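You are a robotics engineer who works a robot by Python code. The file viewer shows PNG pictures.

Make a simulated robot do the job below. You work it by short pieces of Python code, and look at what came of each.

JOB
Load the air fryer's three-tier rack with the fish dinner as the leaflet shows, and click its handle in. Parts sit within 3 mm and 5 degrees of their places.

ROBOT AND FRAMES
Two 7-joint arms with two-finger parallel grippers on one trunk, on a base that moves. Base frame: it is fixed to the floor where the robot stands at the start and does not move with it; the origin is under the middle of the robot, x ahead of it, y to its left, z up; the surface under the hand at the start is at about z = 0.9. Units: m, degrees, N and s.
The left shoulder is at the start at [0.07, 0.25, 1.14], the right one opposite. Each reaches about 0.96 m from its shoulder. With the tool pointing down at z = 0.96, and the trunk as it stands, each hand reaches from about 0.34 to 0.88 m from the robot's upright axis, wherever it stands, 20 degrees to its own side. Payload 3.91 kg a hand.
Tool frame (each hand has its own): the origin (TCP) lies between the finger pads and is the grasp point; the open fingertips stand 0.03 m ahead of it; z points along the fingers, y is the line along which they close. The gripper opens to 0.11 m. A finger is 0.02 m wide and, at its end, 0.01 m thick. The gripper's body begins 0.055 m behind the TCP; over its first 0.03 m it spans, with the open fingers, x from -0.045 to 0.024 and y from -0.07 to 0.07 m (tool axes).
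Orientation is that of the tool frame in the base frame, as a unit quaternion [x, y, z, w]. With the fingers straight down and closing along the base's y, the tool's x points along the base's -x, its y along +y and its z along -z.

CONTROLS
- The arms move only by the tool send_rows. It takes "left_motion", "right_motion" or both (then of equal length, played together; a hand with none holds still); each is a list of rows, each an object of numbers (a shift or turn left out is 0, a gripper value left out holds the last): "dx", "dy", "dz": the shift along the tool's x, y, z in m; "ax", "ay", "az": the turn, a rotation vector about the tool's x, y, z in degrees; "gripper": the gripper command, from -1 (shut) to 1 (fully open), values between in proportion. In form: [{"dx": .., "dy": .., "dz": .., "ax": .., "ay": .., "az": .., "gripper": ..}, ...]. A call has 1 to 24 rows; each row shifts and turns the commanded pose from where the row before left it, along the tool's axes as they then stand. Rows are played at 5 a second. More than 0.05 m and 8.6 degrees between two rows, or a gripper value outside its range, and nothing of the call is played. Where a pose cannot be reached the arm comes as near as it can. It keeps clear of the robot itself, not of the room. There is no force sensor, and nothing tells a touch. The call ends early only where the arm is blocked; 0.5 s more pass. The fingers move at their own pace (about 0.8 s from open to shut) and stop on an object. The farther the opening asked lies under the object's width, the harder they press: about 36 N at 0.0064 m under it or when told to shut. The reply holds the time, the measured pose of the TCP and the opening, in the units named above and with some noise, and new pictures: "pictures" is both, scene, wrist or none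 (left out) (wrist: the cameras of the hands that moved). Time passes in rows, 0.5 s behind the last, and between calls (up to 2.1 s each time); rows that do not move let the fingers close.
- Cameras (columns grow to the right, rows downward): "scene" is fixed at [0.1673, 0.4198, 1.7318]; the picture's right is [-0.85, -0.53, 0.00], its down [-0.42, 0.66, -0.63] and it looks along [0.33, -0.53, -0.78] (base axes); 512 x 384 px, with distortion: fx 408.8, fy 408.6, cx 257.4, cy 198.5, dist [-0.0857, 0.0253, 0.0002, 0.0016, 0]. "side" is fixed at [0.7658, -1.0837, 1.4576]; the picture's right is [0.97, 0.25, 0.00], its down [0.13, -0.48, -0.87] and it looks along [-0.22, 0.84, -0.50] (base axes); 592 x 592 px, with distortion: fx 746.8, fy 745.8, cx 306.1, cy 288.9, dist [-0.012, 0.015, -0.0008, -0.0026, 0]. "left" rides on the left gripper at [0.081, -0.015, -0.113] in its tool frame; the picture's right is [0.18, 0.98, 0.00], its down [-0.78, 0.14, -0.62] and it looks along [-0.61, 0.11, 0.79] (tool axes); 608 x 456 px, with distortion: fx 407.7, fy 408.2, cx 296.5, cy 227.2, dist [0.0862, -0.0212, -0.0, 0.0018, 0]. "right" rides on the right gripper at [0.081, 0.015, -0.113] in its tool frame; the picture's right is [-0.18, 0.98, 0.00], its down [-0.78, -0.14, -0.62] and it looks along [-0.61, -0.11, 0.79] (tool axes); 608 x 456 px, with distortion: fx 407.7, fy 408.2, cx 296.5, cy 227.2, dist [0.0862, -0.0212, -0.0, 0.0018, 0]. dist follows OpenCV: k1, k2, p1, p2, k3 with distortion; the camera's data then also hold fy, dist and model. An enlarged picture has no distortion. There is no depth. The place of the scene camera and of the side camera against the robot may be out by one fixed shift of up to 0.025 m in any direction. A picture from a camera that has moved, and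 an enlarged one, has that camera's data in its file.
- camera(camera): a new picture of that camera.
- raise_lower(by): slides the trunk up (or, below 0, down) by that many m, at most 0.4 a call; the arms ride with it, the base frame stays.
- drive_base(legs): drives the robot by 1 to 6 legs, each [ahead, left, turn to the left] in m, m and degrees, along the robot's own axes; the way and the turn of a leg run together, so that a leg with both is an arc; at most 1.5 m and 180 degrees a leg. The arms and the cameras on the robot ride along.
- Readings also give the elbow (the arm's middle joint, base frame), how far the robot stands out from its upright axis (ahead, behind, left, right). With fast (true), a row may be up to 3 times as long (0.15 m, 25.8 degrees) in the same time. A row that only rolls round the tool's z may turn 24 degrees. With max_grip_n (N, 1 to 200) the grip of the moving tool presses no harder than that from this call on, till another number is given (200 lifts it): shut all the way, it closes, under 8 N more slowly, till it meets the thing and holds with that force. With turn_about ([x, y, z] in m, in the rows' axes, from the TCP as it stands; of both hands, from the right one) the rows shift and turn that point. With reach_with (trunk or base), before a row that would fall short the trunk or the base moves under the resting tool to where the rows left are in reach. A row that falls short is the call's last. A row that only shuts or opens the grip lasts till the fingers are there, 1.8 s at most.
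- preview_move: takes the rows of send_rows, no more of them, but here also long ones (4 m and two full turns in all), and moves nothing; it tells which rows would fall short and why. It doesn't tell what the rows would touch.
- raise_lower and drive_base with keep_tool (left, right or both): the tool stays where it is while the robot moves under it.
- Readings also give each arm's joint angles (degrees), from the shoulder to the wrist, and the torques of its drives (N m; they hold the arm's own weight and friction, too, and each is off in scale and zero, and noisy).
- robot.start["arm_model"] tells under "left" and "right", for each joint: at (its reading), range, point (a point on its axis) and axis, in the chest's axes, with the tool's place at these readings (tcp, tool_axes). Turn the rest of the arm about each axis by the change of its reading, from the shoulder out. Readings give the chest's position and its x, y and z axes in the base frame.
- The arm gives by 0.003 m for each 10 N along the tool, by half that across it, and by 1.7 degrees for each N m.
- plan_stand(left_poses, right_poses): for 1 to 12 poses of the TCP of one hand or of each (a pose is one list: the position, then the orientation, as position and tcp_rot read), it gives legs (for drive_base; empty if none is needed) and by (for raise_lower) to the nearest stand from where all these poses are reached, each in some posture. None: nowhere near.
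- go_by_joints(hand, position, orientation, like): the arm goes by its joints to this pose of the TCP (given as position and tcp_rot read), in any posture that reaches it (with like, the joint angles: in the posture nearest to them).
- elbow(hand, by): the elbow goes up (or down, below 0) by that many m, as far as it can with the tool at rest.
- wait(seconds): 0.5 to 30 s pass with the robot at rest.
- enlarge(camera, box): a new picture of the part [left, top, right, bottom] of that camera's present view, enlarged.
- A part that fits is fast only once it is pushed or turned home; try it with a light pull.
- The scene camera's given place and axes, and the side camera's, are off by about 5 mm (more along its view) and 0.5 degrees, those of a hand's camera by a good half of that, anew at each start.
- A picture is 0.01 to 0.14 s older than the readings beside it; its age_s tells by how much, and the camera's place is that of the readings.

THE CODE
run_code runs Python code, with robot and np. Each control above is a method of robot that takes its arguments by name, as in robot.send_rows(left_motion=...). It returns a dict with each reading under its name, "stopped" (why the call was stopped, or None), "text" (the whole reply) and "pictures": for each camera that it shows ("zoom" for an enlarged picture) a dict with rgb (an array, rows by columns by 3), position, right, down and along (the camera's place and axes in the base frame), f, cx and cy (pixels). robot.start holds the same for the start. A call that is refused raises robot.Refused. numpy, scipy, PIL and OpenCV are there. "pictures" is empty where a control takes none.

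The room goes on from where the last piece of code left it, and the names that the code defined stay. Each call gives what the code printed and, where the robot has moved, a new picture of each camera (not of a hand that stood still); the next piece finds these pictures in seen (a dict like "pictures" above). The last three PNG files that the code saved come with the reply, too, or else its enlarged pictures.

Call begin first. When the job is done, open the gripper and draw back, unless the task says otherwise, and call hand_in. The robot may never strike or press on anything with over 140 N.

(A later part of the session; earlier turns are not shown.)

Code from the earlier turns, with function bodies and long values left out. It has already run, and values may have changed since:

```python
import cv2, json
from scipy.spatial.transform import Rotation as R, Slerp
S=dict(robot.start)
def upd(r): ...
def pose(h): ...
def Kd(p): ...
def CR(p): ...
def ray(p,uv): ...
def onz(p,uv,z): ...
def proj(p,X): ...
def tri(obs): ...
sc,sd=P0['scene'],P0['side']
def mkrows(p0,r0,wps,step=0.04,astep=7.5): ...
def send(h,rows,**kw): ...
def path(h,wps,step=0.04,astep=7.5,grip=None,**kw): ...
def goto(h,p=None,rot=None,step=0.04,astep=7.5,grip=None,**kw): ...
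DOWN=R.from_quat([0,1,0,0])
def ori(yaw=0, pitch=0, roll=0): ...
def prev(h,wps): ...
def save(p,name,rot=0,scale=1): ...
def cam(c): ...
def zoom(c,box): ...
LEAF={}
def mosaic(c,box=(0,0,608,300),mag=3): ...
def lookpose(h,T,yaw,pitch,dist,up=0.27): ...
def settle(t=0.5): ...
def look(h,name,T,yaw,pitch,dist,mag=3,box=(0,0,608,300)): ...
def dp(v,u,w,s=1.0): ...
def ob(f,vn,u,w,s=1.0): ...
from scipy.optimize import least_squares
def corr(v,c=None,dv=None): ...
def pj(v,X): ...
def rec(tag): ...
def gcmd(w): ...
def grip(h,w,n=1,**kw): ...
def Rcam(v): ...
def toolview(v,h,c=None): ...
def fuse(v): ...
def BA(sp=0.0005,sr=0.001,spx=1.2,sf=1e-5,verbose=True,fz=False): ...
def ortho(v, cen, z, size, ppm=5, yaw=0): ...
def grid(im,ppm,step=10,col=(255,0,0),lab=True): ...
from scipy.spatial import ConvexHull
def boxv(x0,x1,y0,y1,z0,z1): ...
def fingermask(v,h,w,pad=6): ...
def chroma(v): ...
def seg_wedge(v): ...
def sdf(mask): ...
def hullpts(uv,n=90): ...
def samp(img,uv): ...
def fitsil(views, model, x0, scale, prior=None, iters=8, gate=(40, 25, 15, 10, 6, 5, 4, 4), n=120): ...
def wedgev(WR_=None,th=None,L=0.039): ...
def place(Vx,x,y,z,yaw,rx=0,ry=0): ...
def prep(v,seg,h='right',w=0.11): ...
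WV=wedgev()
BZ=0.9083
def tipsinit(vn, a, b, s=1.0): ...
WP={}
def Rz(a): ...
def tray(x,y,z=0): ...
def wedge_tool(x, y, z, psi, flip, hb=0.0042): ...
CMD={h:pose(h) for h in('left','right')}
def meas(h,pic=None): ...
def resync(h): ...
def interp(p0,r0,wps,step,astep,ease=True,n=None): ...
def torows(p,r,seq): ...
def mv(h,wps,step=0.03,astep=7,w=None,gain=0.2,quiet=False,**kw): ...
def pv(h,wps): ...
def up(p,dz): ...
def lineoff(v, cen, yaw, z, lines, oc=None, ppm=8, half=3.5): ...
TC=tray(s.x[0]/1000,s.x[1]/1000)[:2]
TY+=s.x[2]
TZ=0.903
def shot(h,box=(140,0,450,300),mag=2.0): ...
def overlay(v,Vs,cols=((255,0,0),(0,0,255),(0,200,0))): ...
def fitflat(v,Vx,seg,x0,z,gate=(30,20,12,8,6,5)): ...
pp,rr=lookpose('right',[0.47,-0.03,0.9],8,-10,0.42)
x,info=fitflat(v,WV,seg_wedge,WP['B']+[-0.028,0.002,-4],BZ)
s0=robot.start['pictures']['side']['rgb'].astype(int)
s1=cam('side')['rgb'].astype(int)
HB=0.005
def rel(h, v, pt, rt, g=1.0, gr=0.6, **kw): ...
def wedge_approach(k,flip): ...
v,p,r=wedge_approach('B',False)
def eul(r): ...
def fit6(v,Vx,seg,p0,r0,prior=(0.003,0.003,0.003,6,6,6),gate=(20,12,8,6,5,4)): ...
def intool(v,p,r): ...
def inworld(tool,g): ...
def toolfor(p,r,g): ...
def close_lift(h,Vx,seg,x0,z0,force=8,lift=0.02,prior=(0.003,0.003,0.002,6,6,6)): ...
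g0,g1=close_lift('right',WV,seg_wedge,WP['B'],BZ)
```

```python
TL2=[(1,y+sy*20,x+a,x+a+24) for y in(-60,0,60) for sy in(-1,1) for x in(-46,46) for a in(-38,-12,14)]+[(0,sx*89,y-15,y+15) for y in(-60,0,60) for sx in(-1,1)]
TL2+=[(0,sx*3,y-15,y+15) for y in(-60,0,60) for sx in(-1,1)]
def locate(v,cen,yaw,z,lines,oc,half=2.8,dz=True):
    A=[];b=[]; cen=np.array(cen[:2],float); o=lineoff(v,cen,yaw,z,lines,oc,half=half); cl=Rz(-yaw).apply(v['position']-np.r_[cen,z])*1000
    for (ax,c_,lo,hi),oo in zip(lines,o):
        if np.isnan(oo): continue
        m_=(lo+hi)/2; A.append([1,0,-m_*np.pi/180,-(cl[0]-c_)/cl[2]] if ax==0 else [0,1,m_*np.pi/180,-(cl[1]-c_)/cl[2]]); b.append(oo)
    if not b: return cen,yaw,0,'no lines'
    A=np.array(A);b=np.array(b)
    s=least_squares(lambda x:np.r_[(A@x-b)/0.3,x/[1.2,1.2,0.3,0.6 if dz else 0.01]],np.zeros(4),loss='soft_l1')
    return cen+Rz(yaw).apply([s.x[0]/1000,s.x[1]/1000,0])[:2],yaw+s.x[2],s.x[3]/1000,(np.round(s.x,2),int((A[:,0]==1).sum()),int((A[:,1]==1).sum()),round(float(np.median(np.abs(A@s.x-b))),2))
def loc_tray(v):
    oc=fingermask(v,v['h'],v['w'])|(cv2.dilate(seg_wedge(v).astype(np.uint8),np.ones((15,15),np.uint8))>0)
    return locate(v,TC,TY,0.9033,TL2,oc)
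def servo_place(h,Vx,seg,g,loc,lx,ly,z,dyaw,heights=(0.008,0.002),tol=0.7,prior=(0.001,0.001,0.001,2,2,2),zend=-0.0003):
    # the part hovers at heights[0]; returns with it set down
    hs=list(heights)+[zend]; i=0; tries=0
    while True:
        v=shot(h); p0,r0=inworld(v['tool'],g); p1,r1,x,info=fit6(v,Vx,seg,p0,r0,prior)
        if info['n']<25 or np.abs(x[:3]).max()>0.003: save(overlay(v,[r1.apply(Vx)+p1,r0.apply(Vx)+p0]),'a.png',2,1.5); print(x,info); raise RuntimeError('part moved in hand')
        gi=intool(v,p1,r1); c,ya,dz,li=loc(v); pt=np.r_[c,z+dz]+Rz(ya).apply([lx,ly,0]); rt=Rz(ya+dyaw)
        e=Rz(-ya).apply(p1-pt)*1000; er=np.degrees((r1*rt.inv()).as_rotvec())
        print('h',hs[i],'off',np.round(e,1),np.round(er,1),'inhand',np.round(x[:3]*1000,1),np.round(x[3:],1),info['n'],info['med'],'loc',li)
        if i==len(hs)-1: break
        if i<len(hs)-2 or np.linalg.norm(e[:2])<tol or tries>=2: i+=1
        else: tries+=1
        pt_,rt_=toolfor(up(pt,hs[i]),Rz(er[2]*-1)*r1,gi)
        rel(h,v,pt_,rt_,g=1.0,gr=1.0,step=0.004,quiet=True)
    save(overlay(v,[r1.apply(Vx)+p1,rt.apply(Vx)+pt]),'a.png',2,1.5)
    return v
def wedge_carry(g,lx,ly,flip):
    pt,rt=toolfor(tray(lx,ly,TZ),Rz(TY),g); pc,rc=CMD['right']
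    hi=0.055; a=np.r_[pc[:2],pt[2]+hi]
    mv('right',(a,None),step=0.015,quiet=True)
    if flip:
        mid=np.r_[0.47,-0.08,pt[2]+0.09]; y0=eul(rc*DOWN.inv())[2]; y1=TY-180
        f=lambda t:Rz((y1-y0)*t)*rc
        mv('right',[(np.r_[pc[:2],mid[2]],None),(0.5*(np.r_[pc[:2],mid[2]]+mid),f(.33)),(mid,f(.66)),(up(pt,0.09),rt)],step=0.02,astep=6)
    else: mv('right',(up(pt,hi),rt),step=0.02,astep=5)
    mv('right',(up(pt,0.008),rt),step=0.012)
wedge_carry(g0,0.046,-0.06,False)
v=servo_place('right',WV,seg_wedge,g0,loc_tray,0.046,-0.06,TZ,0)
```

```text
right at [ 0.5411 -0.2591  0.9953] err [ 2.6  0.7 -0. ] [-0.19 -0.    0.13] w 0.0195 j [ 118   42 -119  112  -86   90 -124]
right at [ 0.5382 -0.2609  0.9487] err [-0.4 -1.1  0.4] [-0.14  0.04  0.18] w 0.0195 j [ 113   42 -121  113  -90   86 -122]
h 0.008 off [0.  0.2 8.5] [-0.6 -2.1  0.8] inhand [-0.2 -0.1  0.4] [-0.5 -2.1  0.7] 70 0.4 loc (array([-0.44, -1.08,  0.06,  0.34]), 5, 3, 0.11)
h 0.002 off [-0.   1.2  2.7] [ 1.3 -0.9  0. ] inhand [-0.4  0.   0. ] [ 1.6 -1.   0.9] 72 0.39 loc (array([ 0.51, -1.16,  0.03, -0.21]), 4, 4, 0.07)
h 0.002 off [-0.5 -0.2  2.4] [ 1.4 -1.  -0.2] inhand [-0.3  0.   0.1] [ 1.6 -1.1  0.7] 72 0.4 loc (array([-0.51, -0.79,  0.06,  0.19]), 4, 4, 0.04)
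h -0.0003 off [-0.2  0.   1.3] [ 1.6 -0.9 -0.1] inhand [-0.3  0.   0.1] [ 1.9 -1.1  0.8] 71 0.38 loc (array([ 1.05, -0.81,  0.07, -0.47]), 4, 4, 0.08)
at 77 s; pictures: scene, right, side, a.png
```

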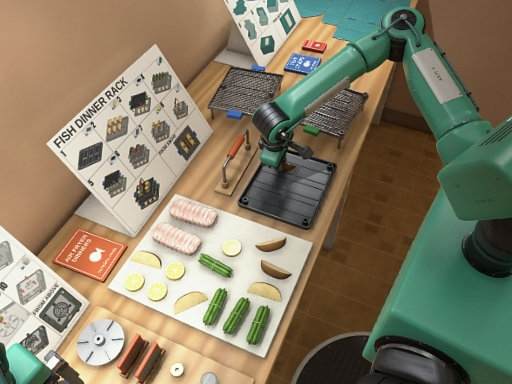

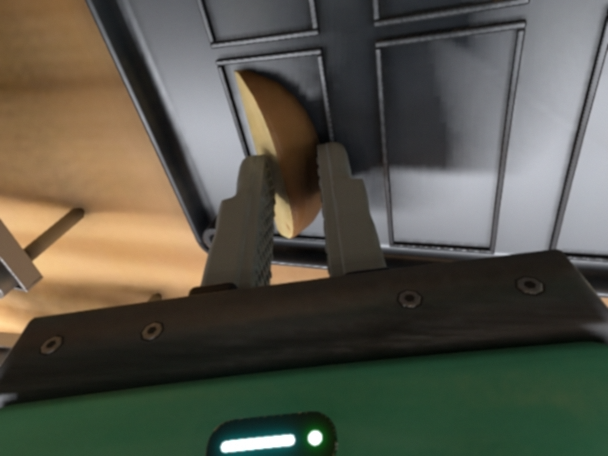

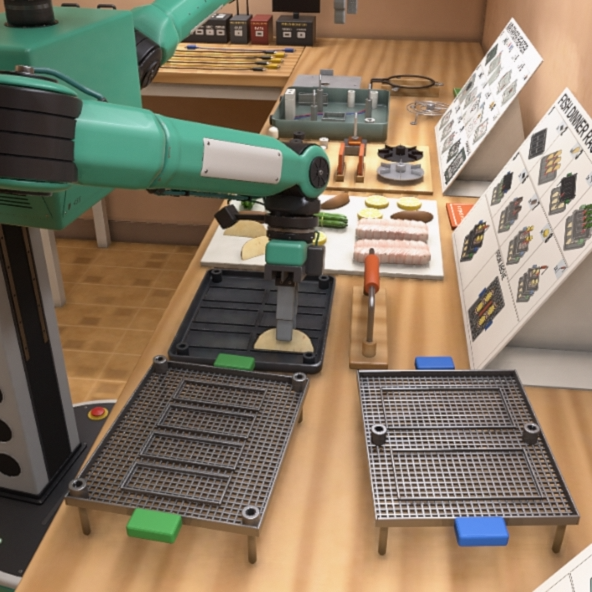

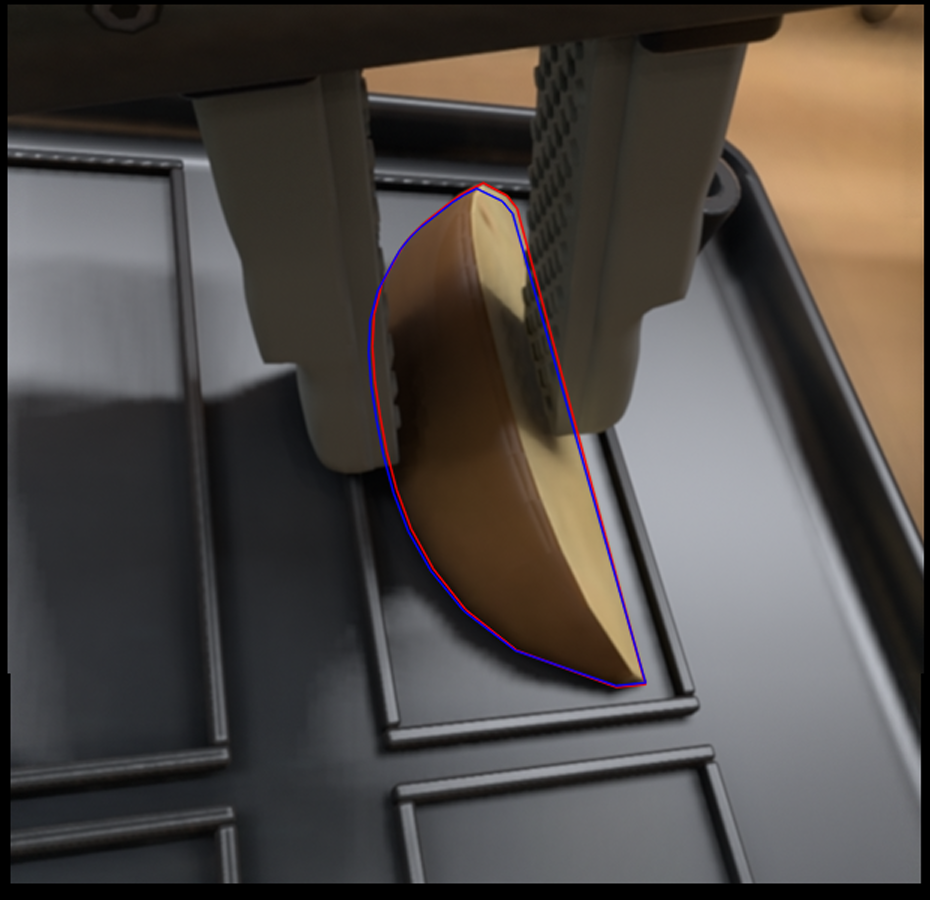

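```python
def release(h,w,Vx,seg,loc,lx,ly,z,dyaw,down=0.0,rise=0.04):
    if down: mv(h,(up(CMD[h][0],-down),None),gain=0,quiet=True)
    grip(h,w); settle()
    mv(h,(up(CMD[h][0],rise),None),step=0.008,gain=0,quiet=True)
    v=shot(h); c,ya,dz,li=loc(v); pt=np.r_[c,z+dz]+Rz(ya).apply([lx,ly,0])
    x,info=fitflat(v,Vx,seg,[pt[0],pt[1],ya+dyaw],z+dz,gate=(20,12,8,6,5)); e=Rz(-ya).apply(np.r_[x[:2]-pt[:2],0])*1000
    print('PLACED off mm',np.round(e[:2],1),'deg',round(x[2]-ya-dyaw,1),info,li)
    save(overlay(v,[place(Vx,*x[:2],z+dz,x[2]),place(Vx,*pt,ya+dyaw)]),'b.png',2,1.5); return v
v=release('right',0.0255,WV,seg_wedge,loc_tray,0.046,-0.06,TZ,0,down=0.001,rise=0.03)
```

```text
PLACED off mm [-0.3 -0.4] deg -0.6 {'n': 100, 'of': 120, 'med': 0.37} (array([ 0.13, -1.47,  0.07,  0.2 ]), 3, 5, 0.06)
at 81 s; pictures: scene, right, side, b.png
```

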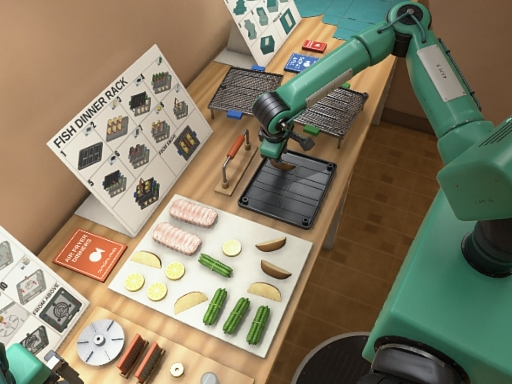

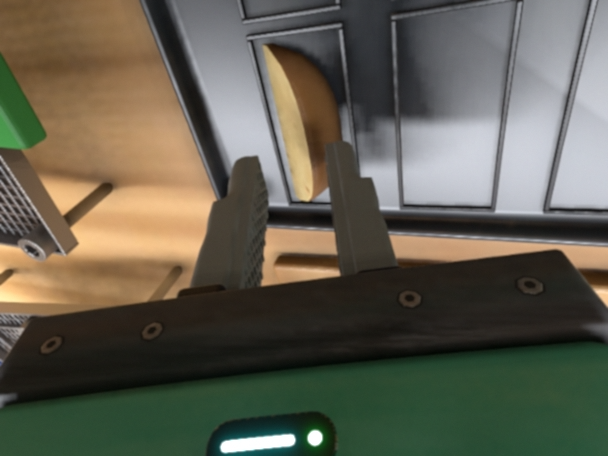

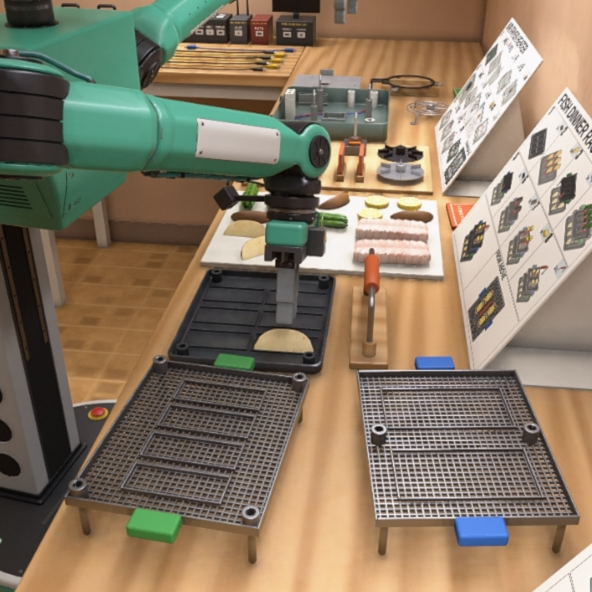

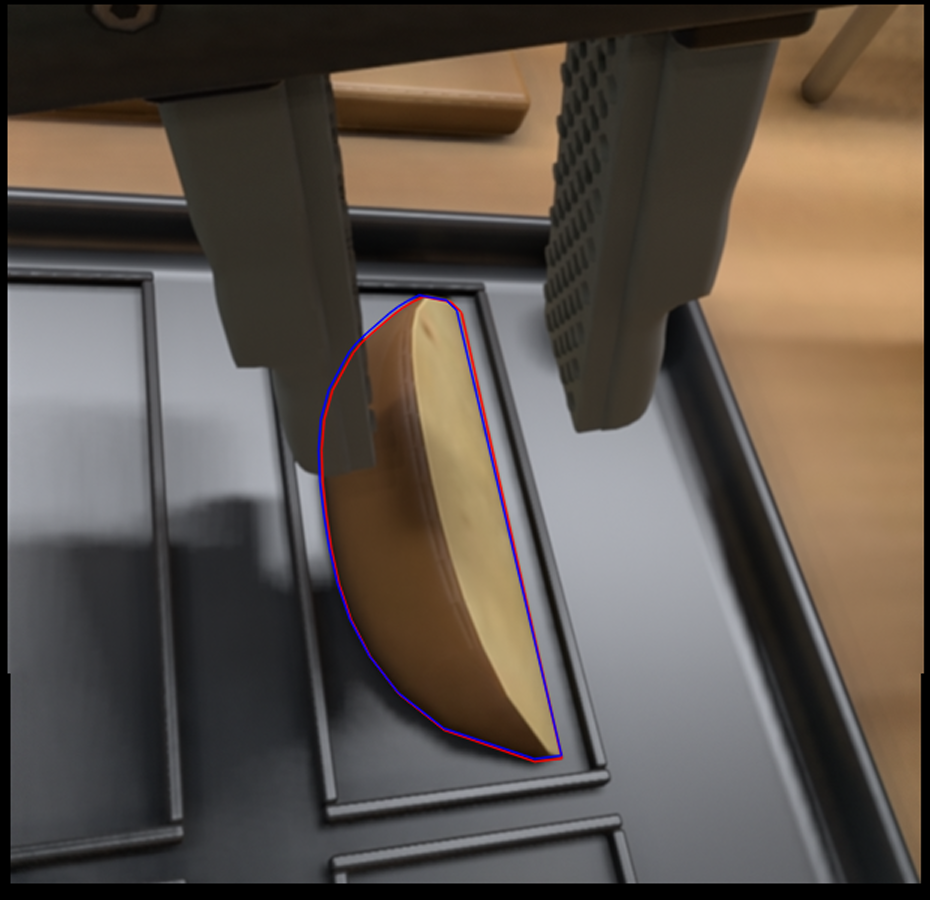

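```python
la=corr(dict(LEAF['all'],cam='right'))
PL={}
for n,a,b in [('above',(187,143),(215,83)),('p4',(161,82),(198,228)),('p2',(117,127),(358,206)),('final',(146,192),(382,57))]:
    PL[n],e=tri([(sc,a),(la,b)]); print(n,PL[n],e)
nrm=np.cross(PL['p4']-PL['above'],PL['final']-PL['above']); nrm/=np.linalg.norm(nrm); print(nrm)
for n,pit in(('above',25),('final',25),('p2',30),('p4',30)):
    pp,rr=lookpose('right',PL[n],8,pit,0.27,up=0.3); print(n,pp,'tip height over leaflet',(pp+rr.apply([0,0,.03])-PL[n])@nrm,pv('right',[(up(CMD['right'][0],0.15),ori(8)),(pp,rr)]))
```

```text
above [ 0.7747 -0.1744  0.9564] [0.0048, 0.0048]
p4 [ 0.8602 -0.2066  1.103 ] [0.0017, 0.0017]
p2 [ 0.8351 -0.0188  1.1008] [0.0024, 0.0024]
final [0.7533 0.0182 0.953 ] [0.0041, 0.0041]
[-0.8688 -0.088   0.4873]
above [ 0.7028 -0.182   1.0758] tip height over leaflet 0.09700073157240675 every row is in reach
final [0.6814 0.0106 1.0724] tip height over leaflet 0.0970007315724067 every row is in reach
p2 [ 0.7532 -0.0278  1.2134] tip height over leaflet 0.10111234679588064 every row is in reach
p4 [ 0.7782 -0.2156  1.2156] tip height over leaflet 0.10111234679588064 every row is in reach
at 81 s; pictures: scene, side
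```

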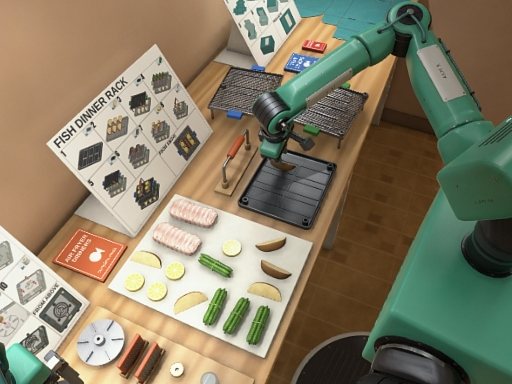

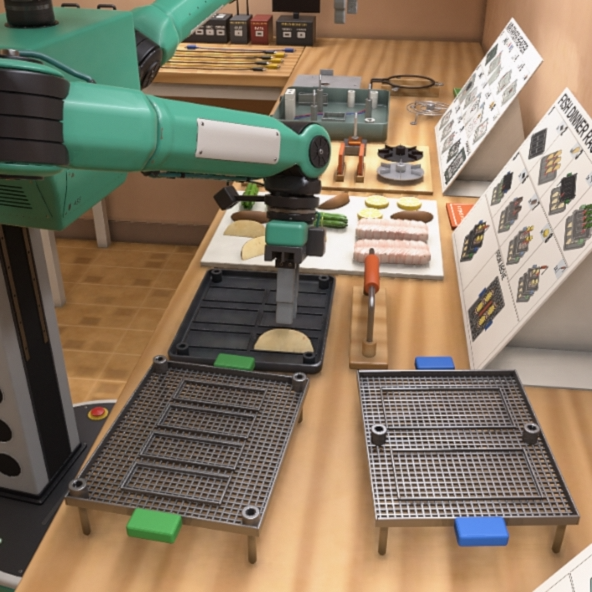

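```python
mv('right',(up(CMD['right'][0],0.13),ori(8)),w=0.11,quiet=True)
for n,pit,fn in(('above',25,'a.png'),('final',25,'b.png'),('p4',30,'c.png')):
    pp,rr=lookpose('right',PL[n],8,pit,0.28,up=0.3)
    mv('right',(pp,rr)); settle(); LEAF[n+'2']=mosaic('right',(190,20,410,210),6); save(LEAF[n+'2'],fn,2)
```

```text
right at [ 0.6957 -0.1843  1.0826] err [ 0.2 -1.9 -0.1] [ 0.25 -0.02 -0.03] w 0.11 j [ 116   37 -110   94  -88   68 -132]
right at [0.6751 0.0098 1.0799] err [ 0.9 -0.4  0.5] [ 0.22 -0.02 -0.05] w 0.11 j [ 114   15 -106   87  -89   70 -116]
right at [ 0.7708 -0.2174  1.2205] err [ 0.3 -1.3 -1.5] [ 0.03 -0.04 -0.18] w 0.11 j [ 119   32 -102   71  -83   75 -149]
at 92 s; pictures: scene, right, side, a.png, b.png, c.png
```

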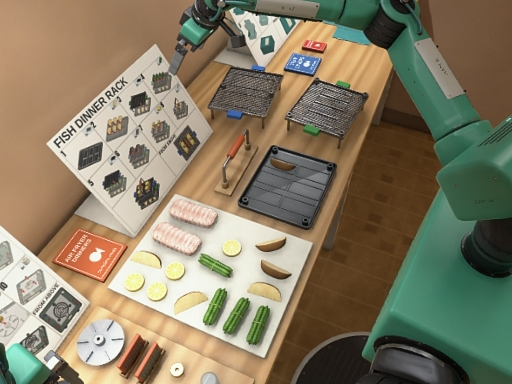

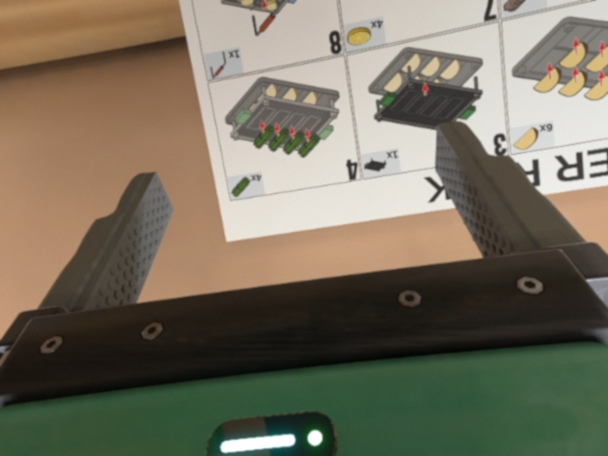

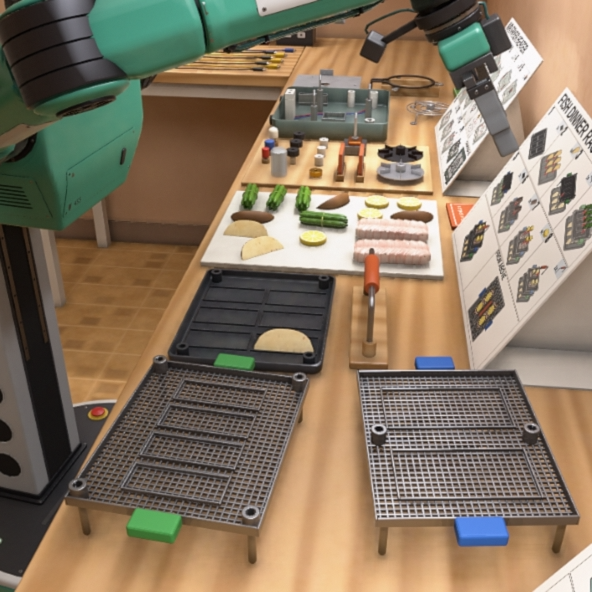

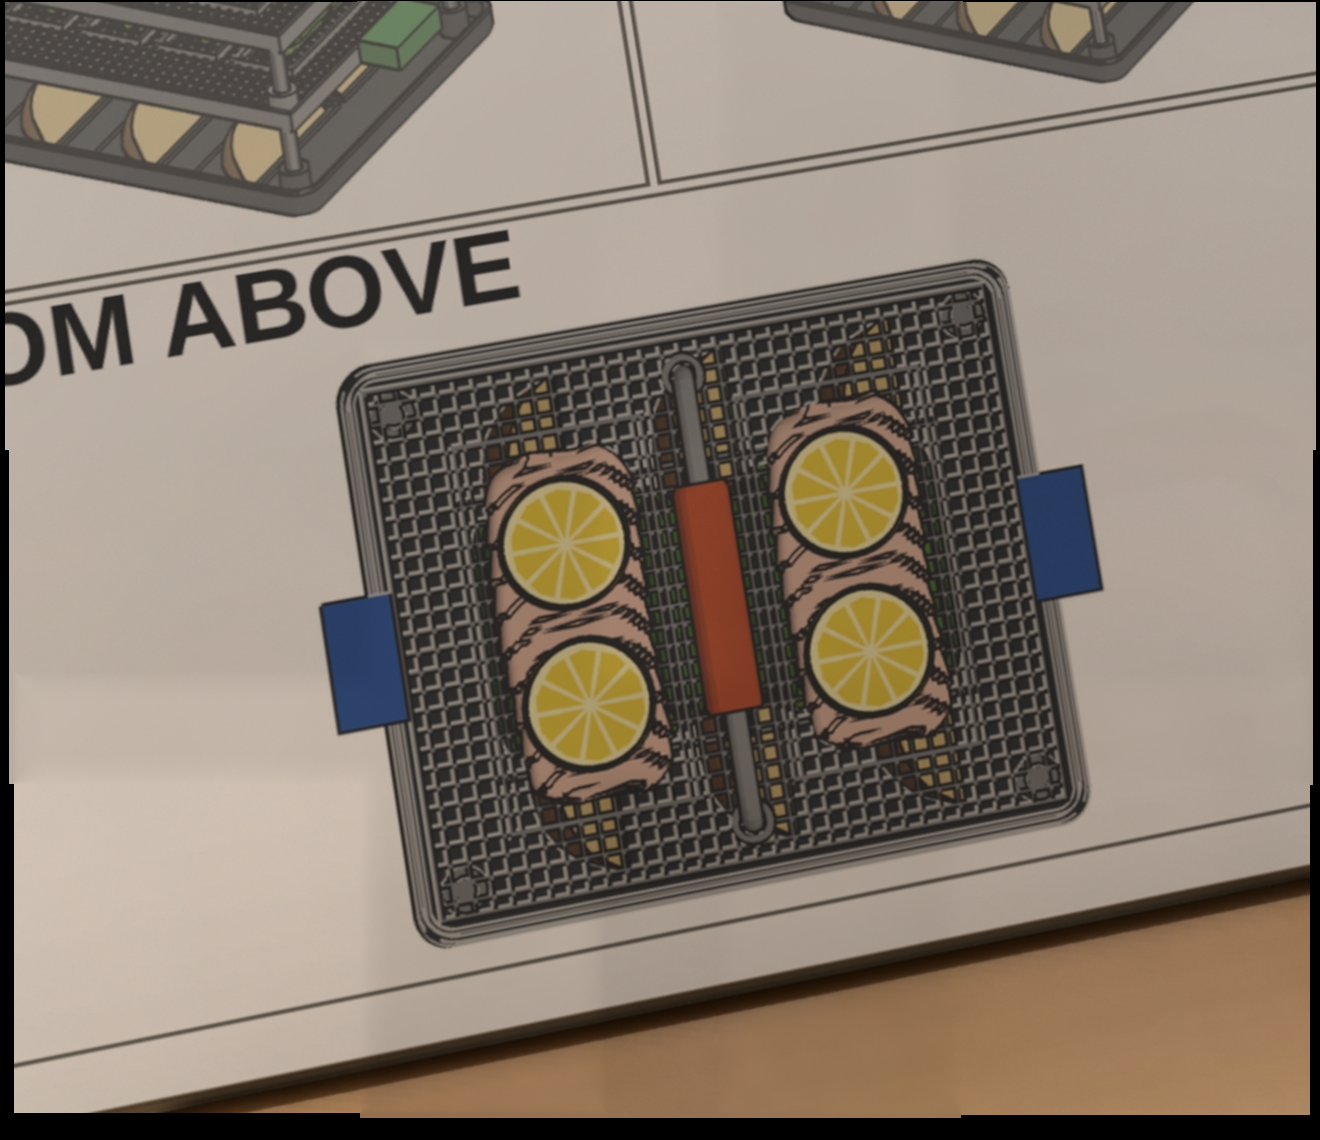

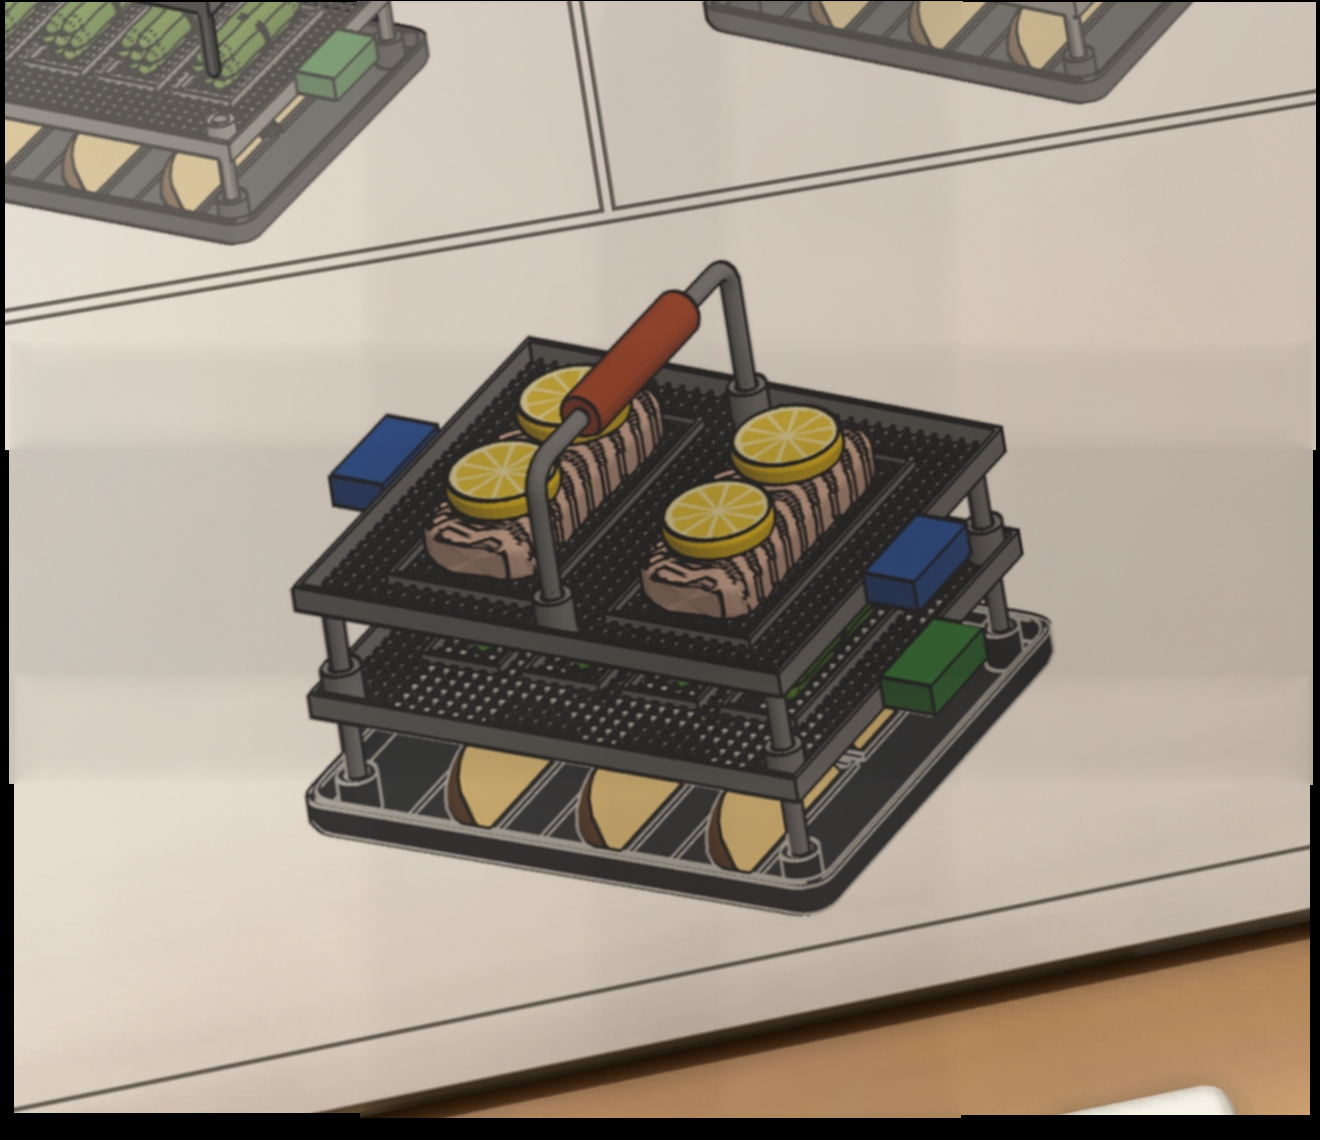

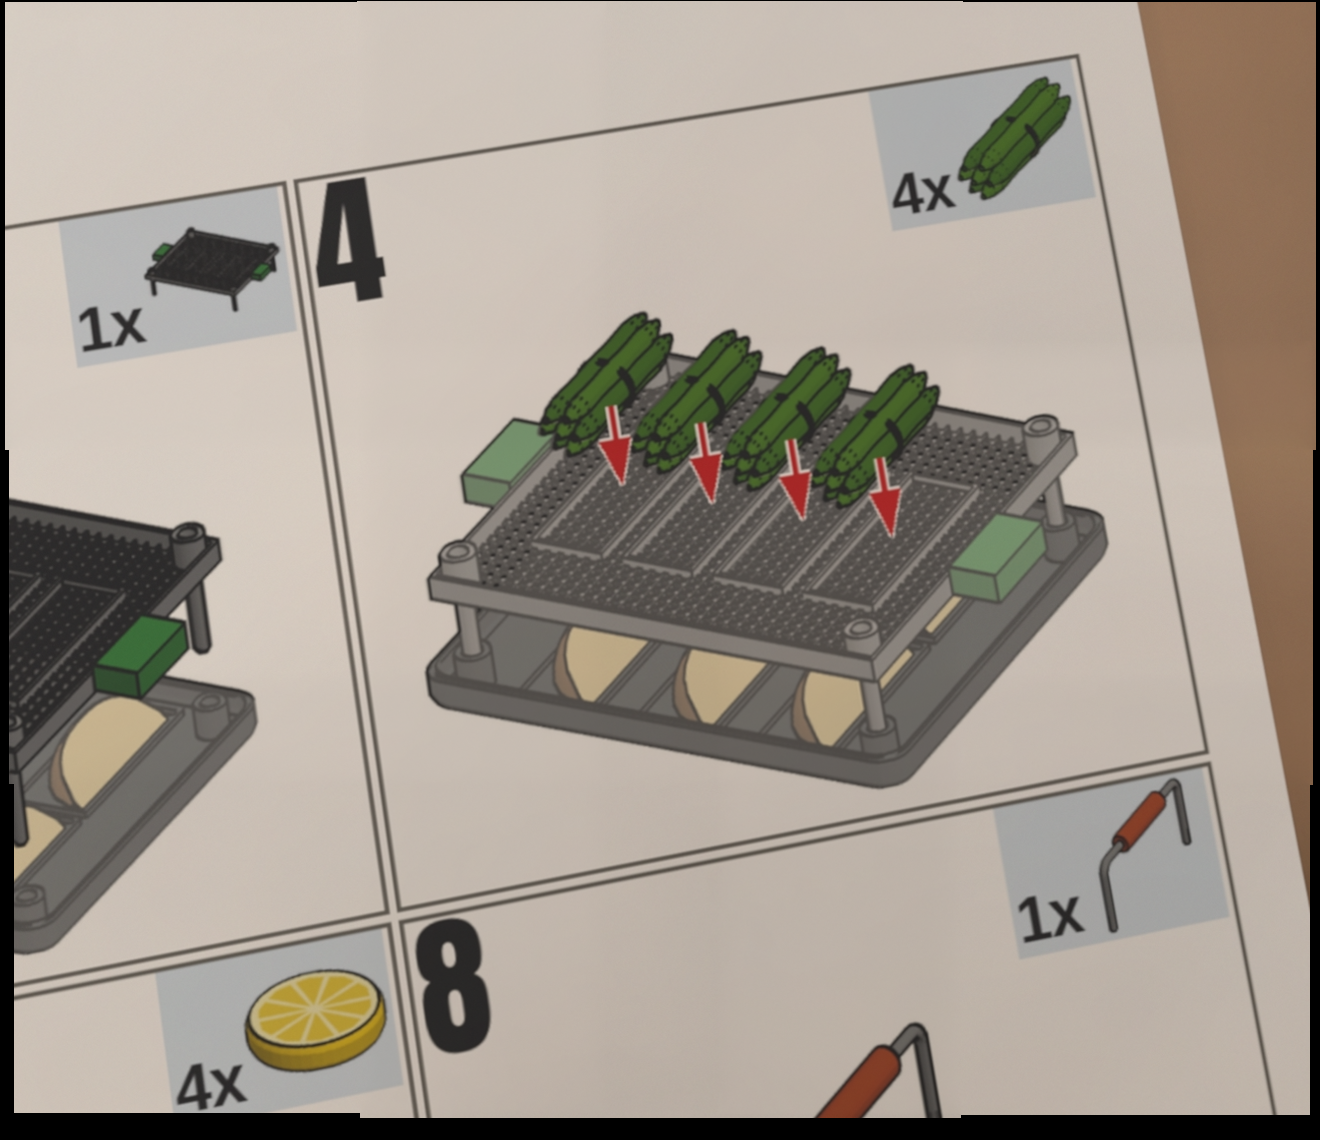

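```python
mv('right',(np.array([0.55,-0.12,1.15]),ori(8)),quiet=True)
L=LEAF['above2']; src=np.float32([dp(L,u,w) for u,w in [(390,414),(962,313),(464,890),(1037,778)]])
ppm=6; Wd,Hd=1700,1250
def lp(x,y): return [(Wd-1)/2-y*ppm,(Hd-1)/2-x*ppm]
dst=np.float32([lp(x,y) for x,y in [(82,102),(82,-102),(-82,102),(-82,-102)]])
LT=cv2.warpPerspective(L['rgb'],cv2.getPerspectiveTransform(src,dst),(Wd,Hd),flags=cv2.INTER_CUBIC); LT=np.clip(LT*1.45,0,255).astype(np.uint8)
im=LT.copy()
for x in(-46,46):
    for y in(-60,0,60):
        uv=np.array([lp(x+a*1000,y+b*1000) for a,b,c_ in WV]); cv2.polylines(im,[np.round(uv[ConvexHull(uv).vertices]).astype(np.int32)],True,(0,255,255),1,cv2.LINE_AA)
for x in(-28,28):
    for y in(-50,50): cv2.drawMarker(im,tuple(np.round(lp(x,y)).astype(int).tolist()),(255,0,0),cv2.MARKER_CROSS,20,1)
save(im,'a.png')
```

```text
at 94 s; pictures: scene, right, side, a.png
```

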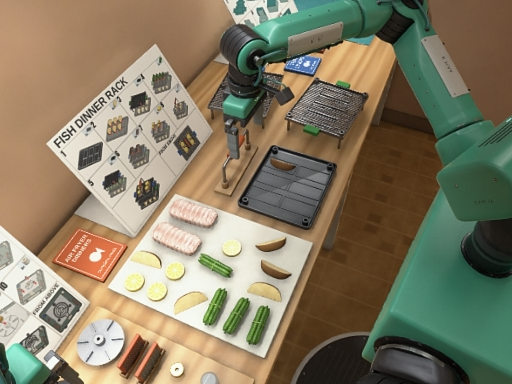

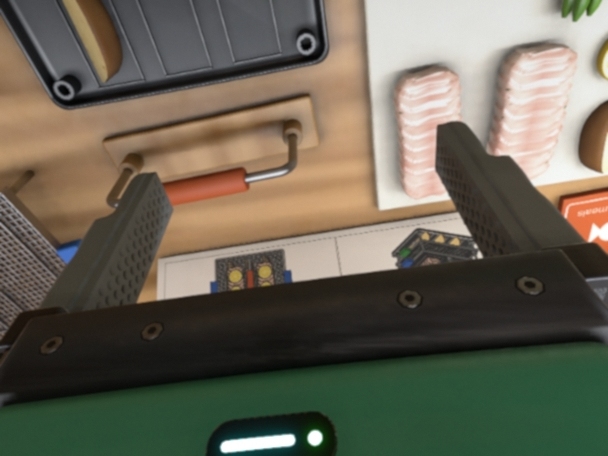

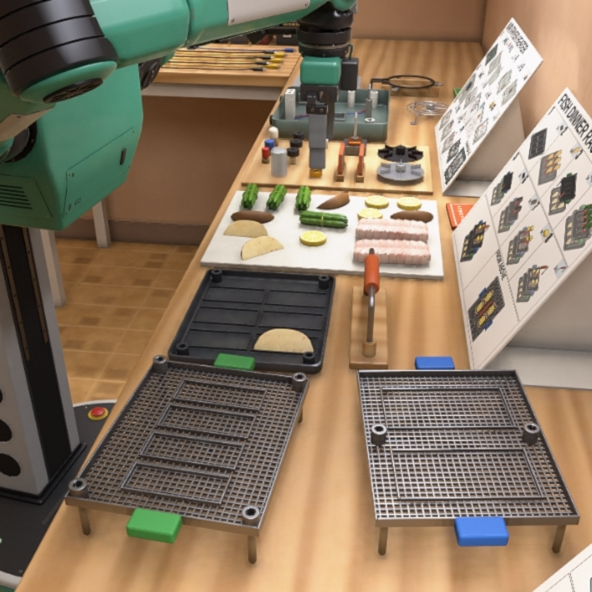

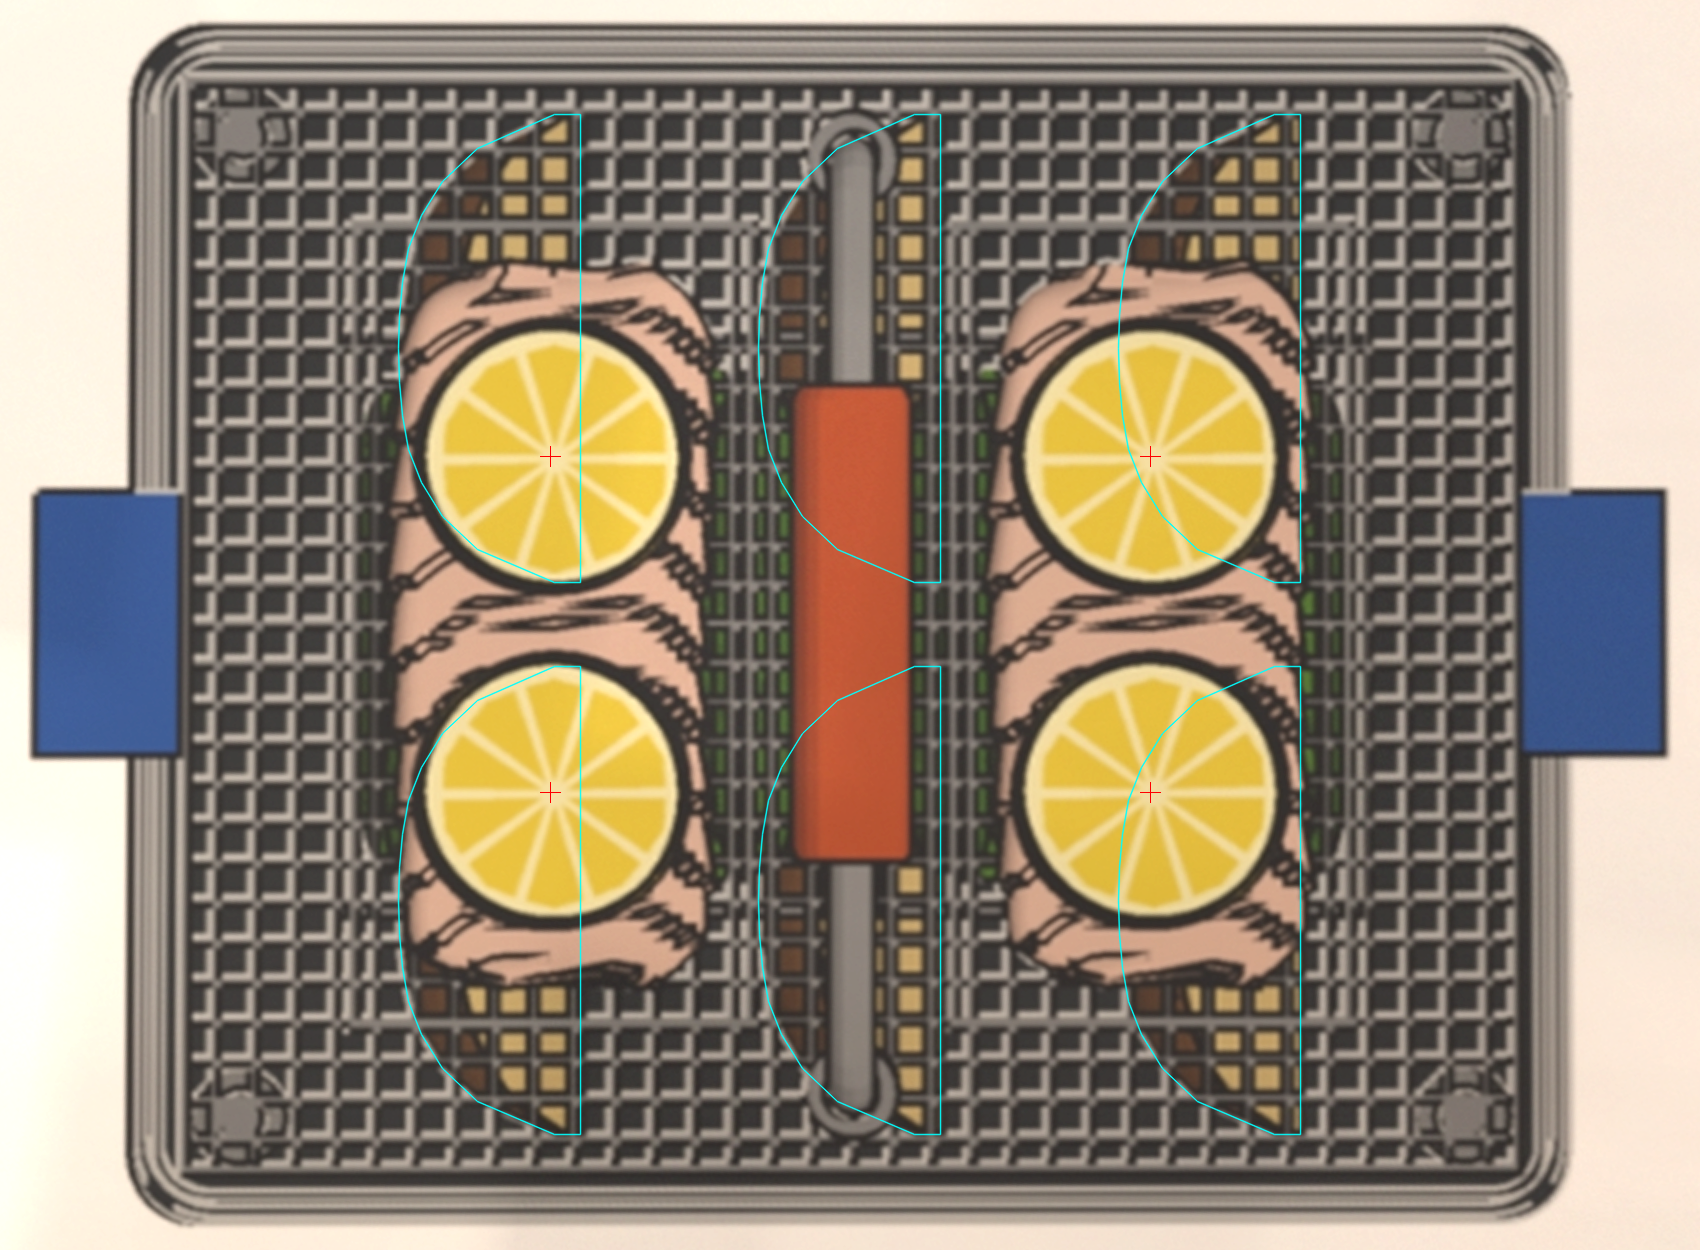

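```python
def wedge_pick(k,flip):
    v,p,r=wedge_approach(k,flip)
    if np.linalg.norm(v['tool'][0]-p)>0.0012: rel('right',v,p,r,g=0.7,quiet=True)
    g0,g1=close_lift('right',WV,seg_wedge,WP[k],BZ)
    if not 0.016<S['right_gripper_width']<0.023 or np.linalg.norm(g0[0]-g1[0])>0.002: raise RuntimeError('bad hold')
    return g0
def wedge_put(g,lx,ly,flip):
    wedge_carry(g,lx,ly,flip)
    servo_place('right',WV,seg_wedge,g,loc_tray,lx,ly,TZ,0,zend=-0.0006)
    release('right',0.0255,WV,seg_wedge,loc_tray,lx,ly,TZ,0,rise=0.03)
    mv('right',(up(CMD['right'][0],0.04),None),quiet=True)
g=wedge_pick('A',False)
wedge_put(g,0.046,0,False)
```

```text
right at [ 0.4144 -0.0223  0.9754] err [ 0.2 -0.6  0.5] [-0.18 -0.01  0.09] w 0.0649 j [ 115   12 -109  124  -87   82 -122]
hover [ 0.4271 -0.0315 50.0269] {'n': 120, 'of': 120, 'med': 0.53} [1.2737 0.0556 0.1289]
right at [ 0.4153 -0.0211  0.9461] err [-0.1  0.6  1.2] [-0.07  0.13 -0.09] w 0.0289 j [ 113   11 -112  124  -90   80 -121]
down [ 0.4265 -0.0313 49.9814] {'n': 104, 'of': 120, 'med': 0.48} [-0.6496  0.165  -0.0455]
tool off [0.579  0.5252 1.2278]
closed at 0.0196
closed [ 0.4258 -0.0316 49.9666] {'n': 73, 'of': 120, 'med': 0.41} [-0.707  -0.2238 -0.0148]
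right at [ 0.414  -0.0214  0.964 ] err [-0.8  0.  -0.9] [-0.04 -0.06 -0.08] w 0.0196 j [ 114   12 -110  124  -88   81 -122]
lifted [ 0.502  -0.0713 -0.9867] [1.7664 0.3163 1.3464] {'n': 66, 'of': 120, 'med': 0.4} w 0.0196
right at [ 0.5291 -0.2001  0.9921] err [-1.   0.8 -2.8] [ 0.12 -0.1   0.06] w 0.0196 j [ 118   34 -119  113  -82   87 -117]
right at [ 0.5301 -0.2018  0.9469] err [-0.1 -0.9 -1. ] [ 0.05 -0.11  0.03] w 0.0196 j [ 114   34 -121  113  -86   84 -115]
h 0.008 off [-1.3  0.3  8.3] [-1.  -1.6  1. ] inhand [-0.5 -0.3  0.6] [-1.  -1.5  1. ] 69 0.39 loc (array([ 0.5 , -1.29,  0.07, -0.75]), 7, 6, 0.14)
h 0.002 off [ 0.8 -0.   1.5] [ 2.1 -0.9 -0.3] inhand [-0.3 -0.1  0.2] [ 2.2 -1.   0.8] 73 0.47 loc (array([ 1.11, -0.61,  0.1 , -0.74]), 5, 5, 0.16)
h 0.002 off [1.  0.2 1.8] [ 1.9 -0.9 -0.3] inhand [-0.3 -0.1  0.2] [ 1.9 -0.8  0.7] 72 0.46 loc (array([ 0.74, -0.69,  0.05, -0.52]), 5, 6, 0.2)
h 0.002 off [-0.5 -0.   2. ] [ 1.8 -0.9  0.2] inhand [-0.3 -0.1  0.3] [ 1.9 -0.9  0.7] 72 0.46 loc (array([ 0.08, -0.33,  0.02, -0.45]), 6, 6, 0.04)
h -0.0006 off [-0.4 -0.3  2. ] [ 2.1 -0.9  0.3] inhand [-0.3 -0.1  0.3] [ 2.2 -0.9  0.8] 72 0.44 loc (array([ 0.69, -0.45,  0.03, -0.43]), 6, 7, 0.07)
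PLACED off mm [-0.3 -0.3] deg -0.6 {'n': 100, 'of': 120, 'med': 0.41} (array([ 0.56, -1.  ,  0.12, -0.26]), 6, 7, 0.05)
at 120 s; pictures: scene, right, side, a.png, b.png
```

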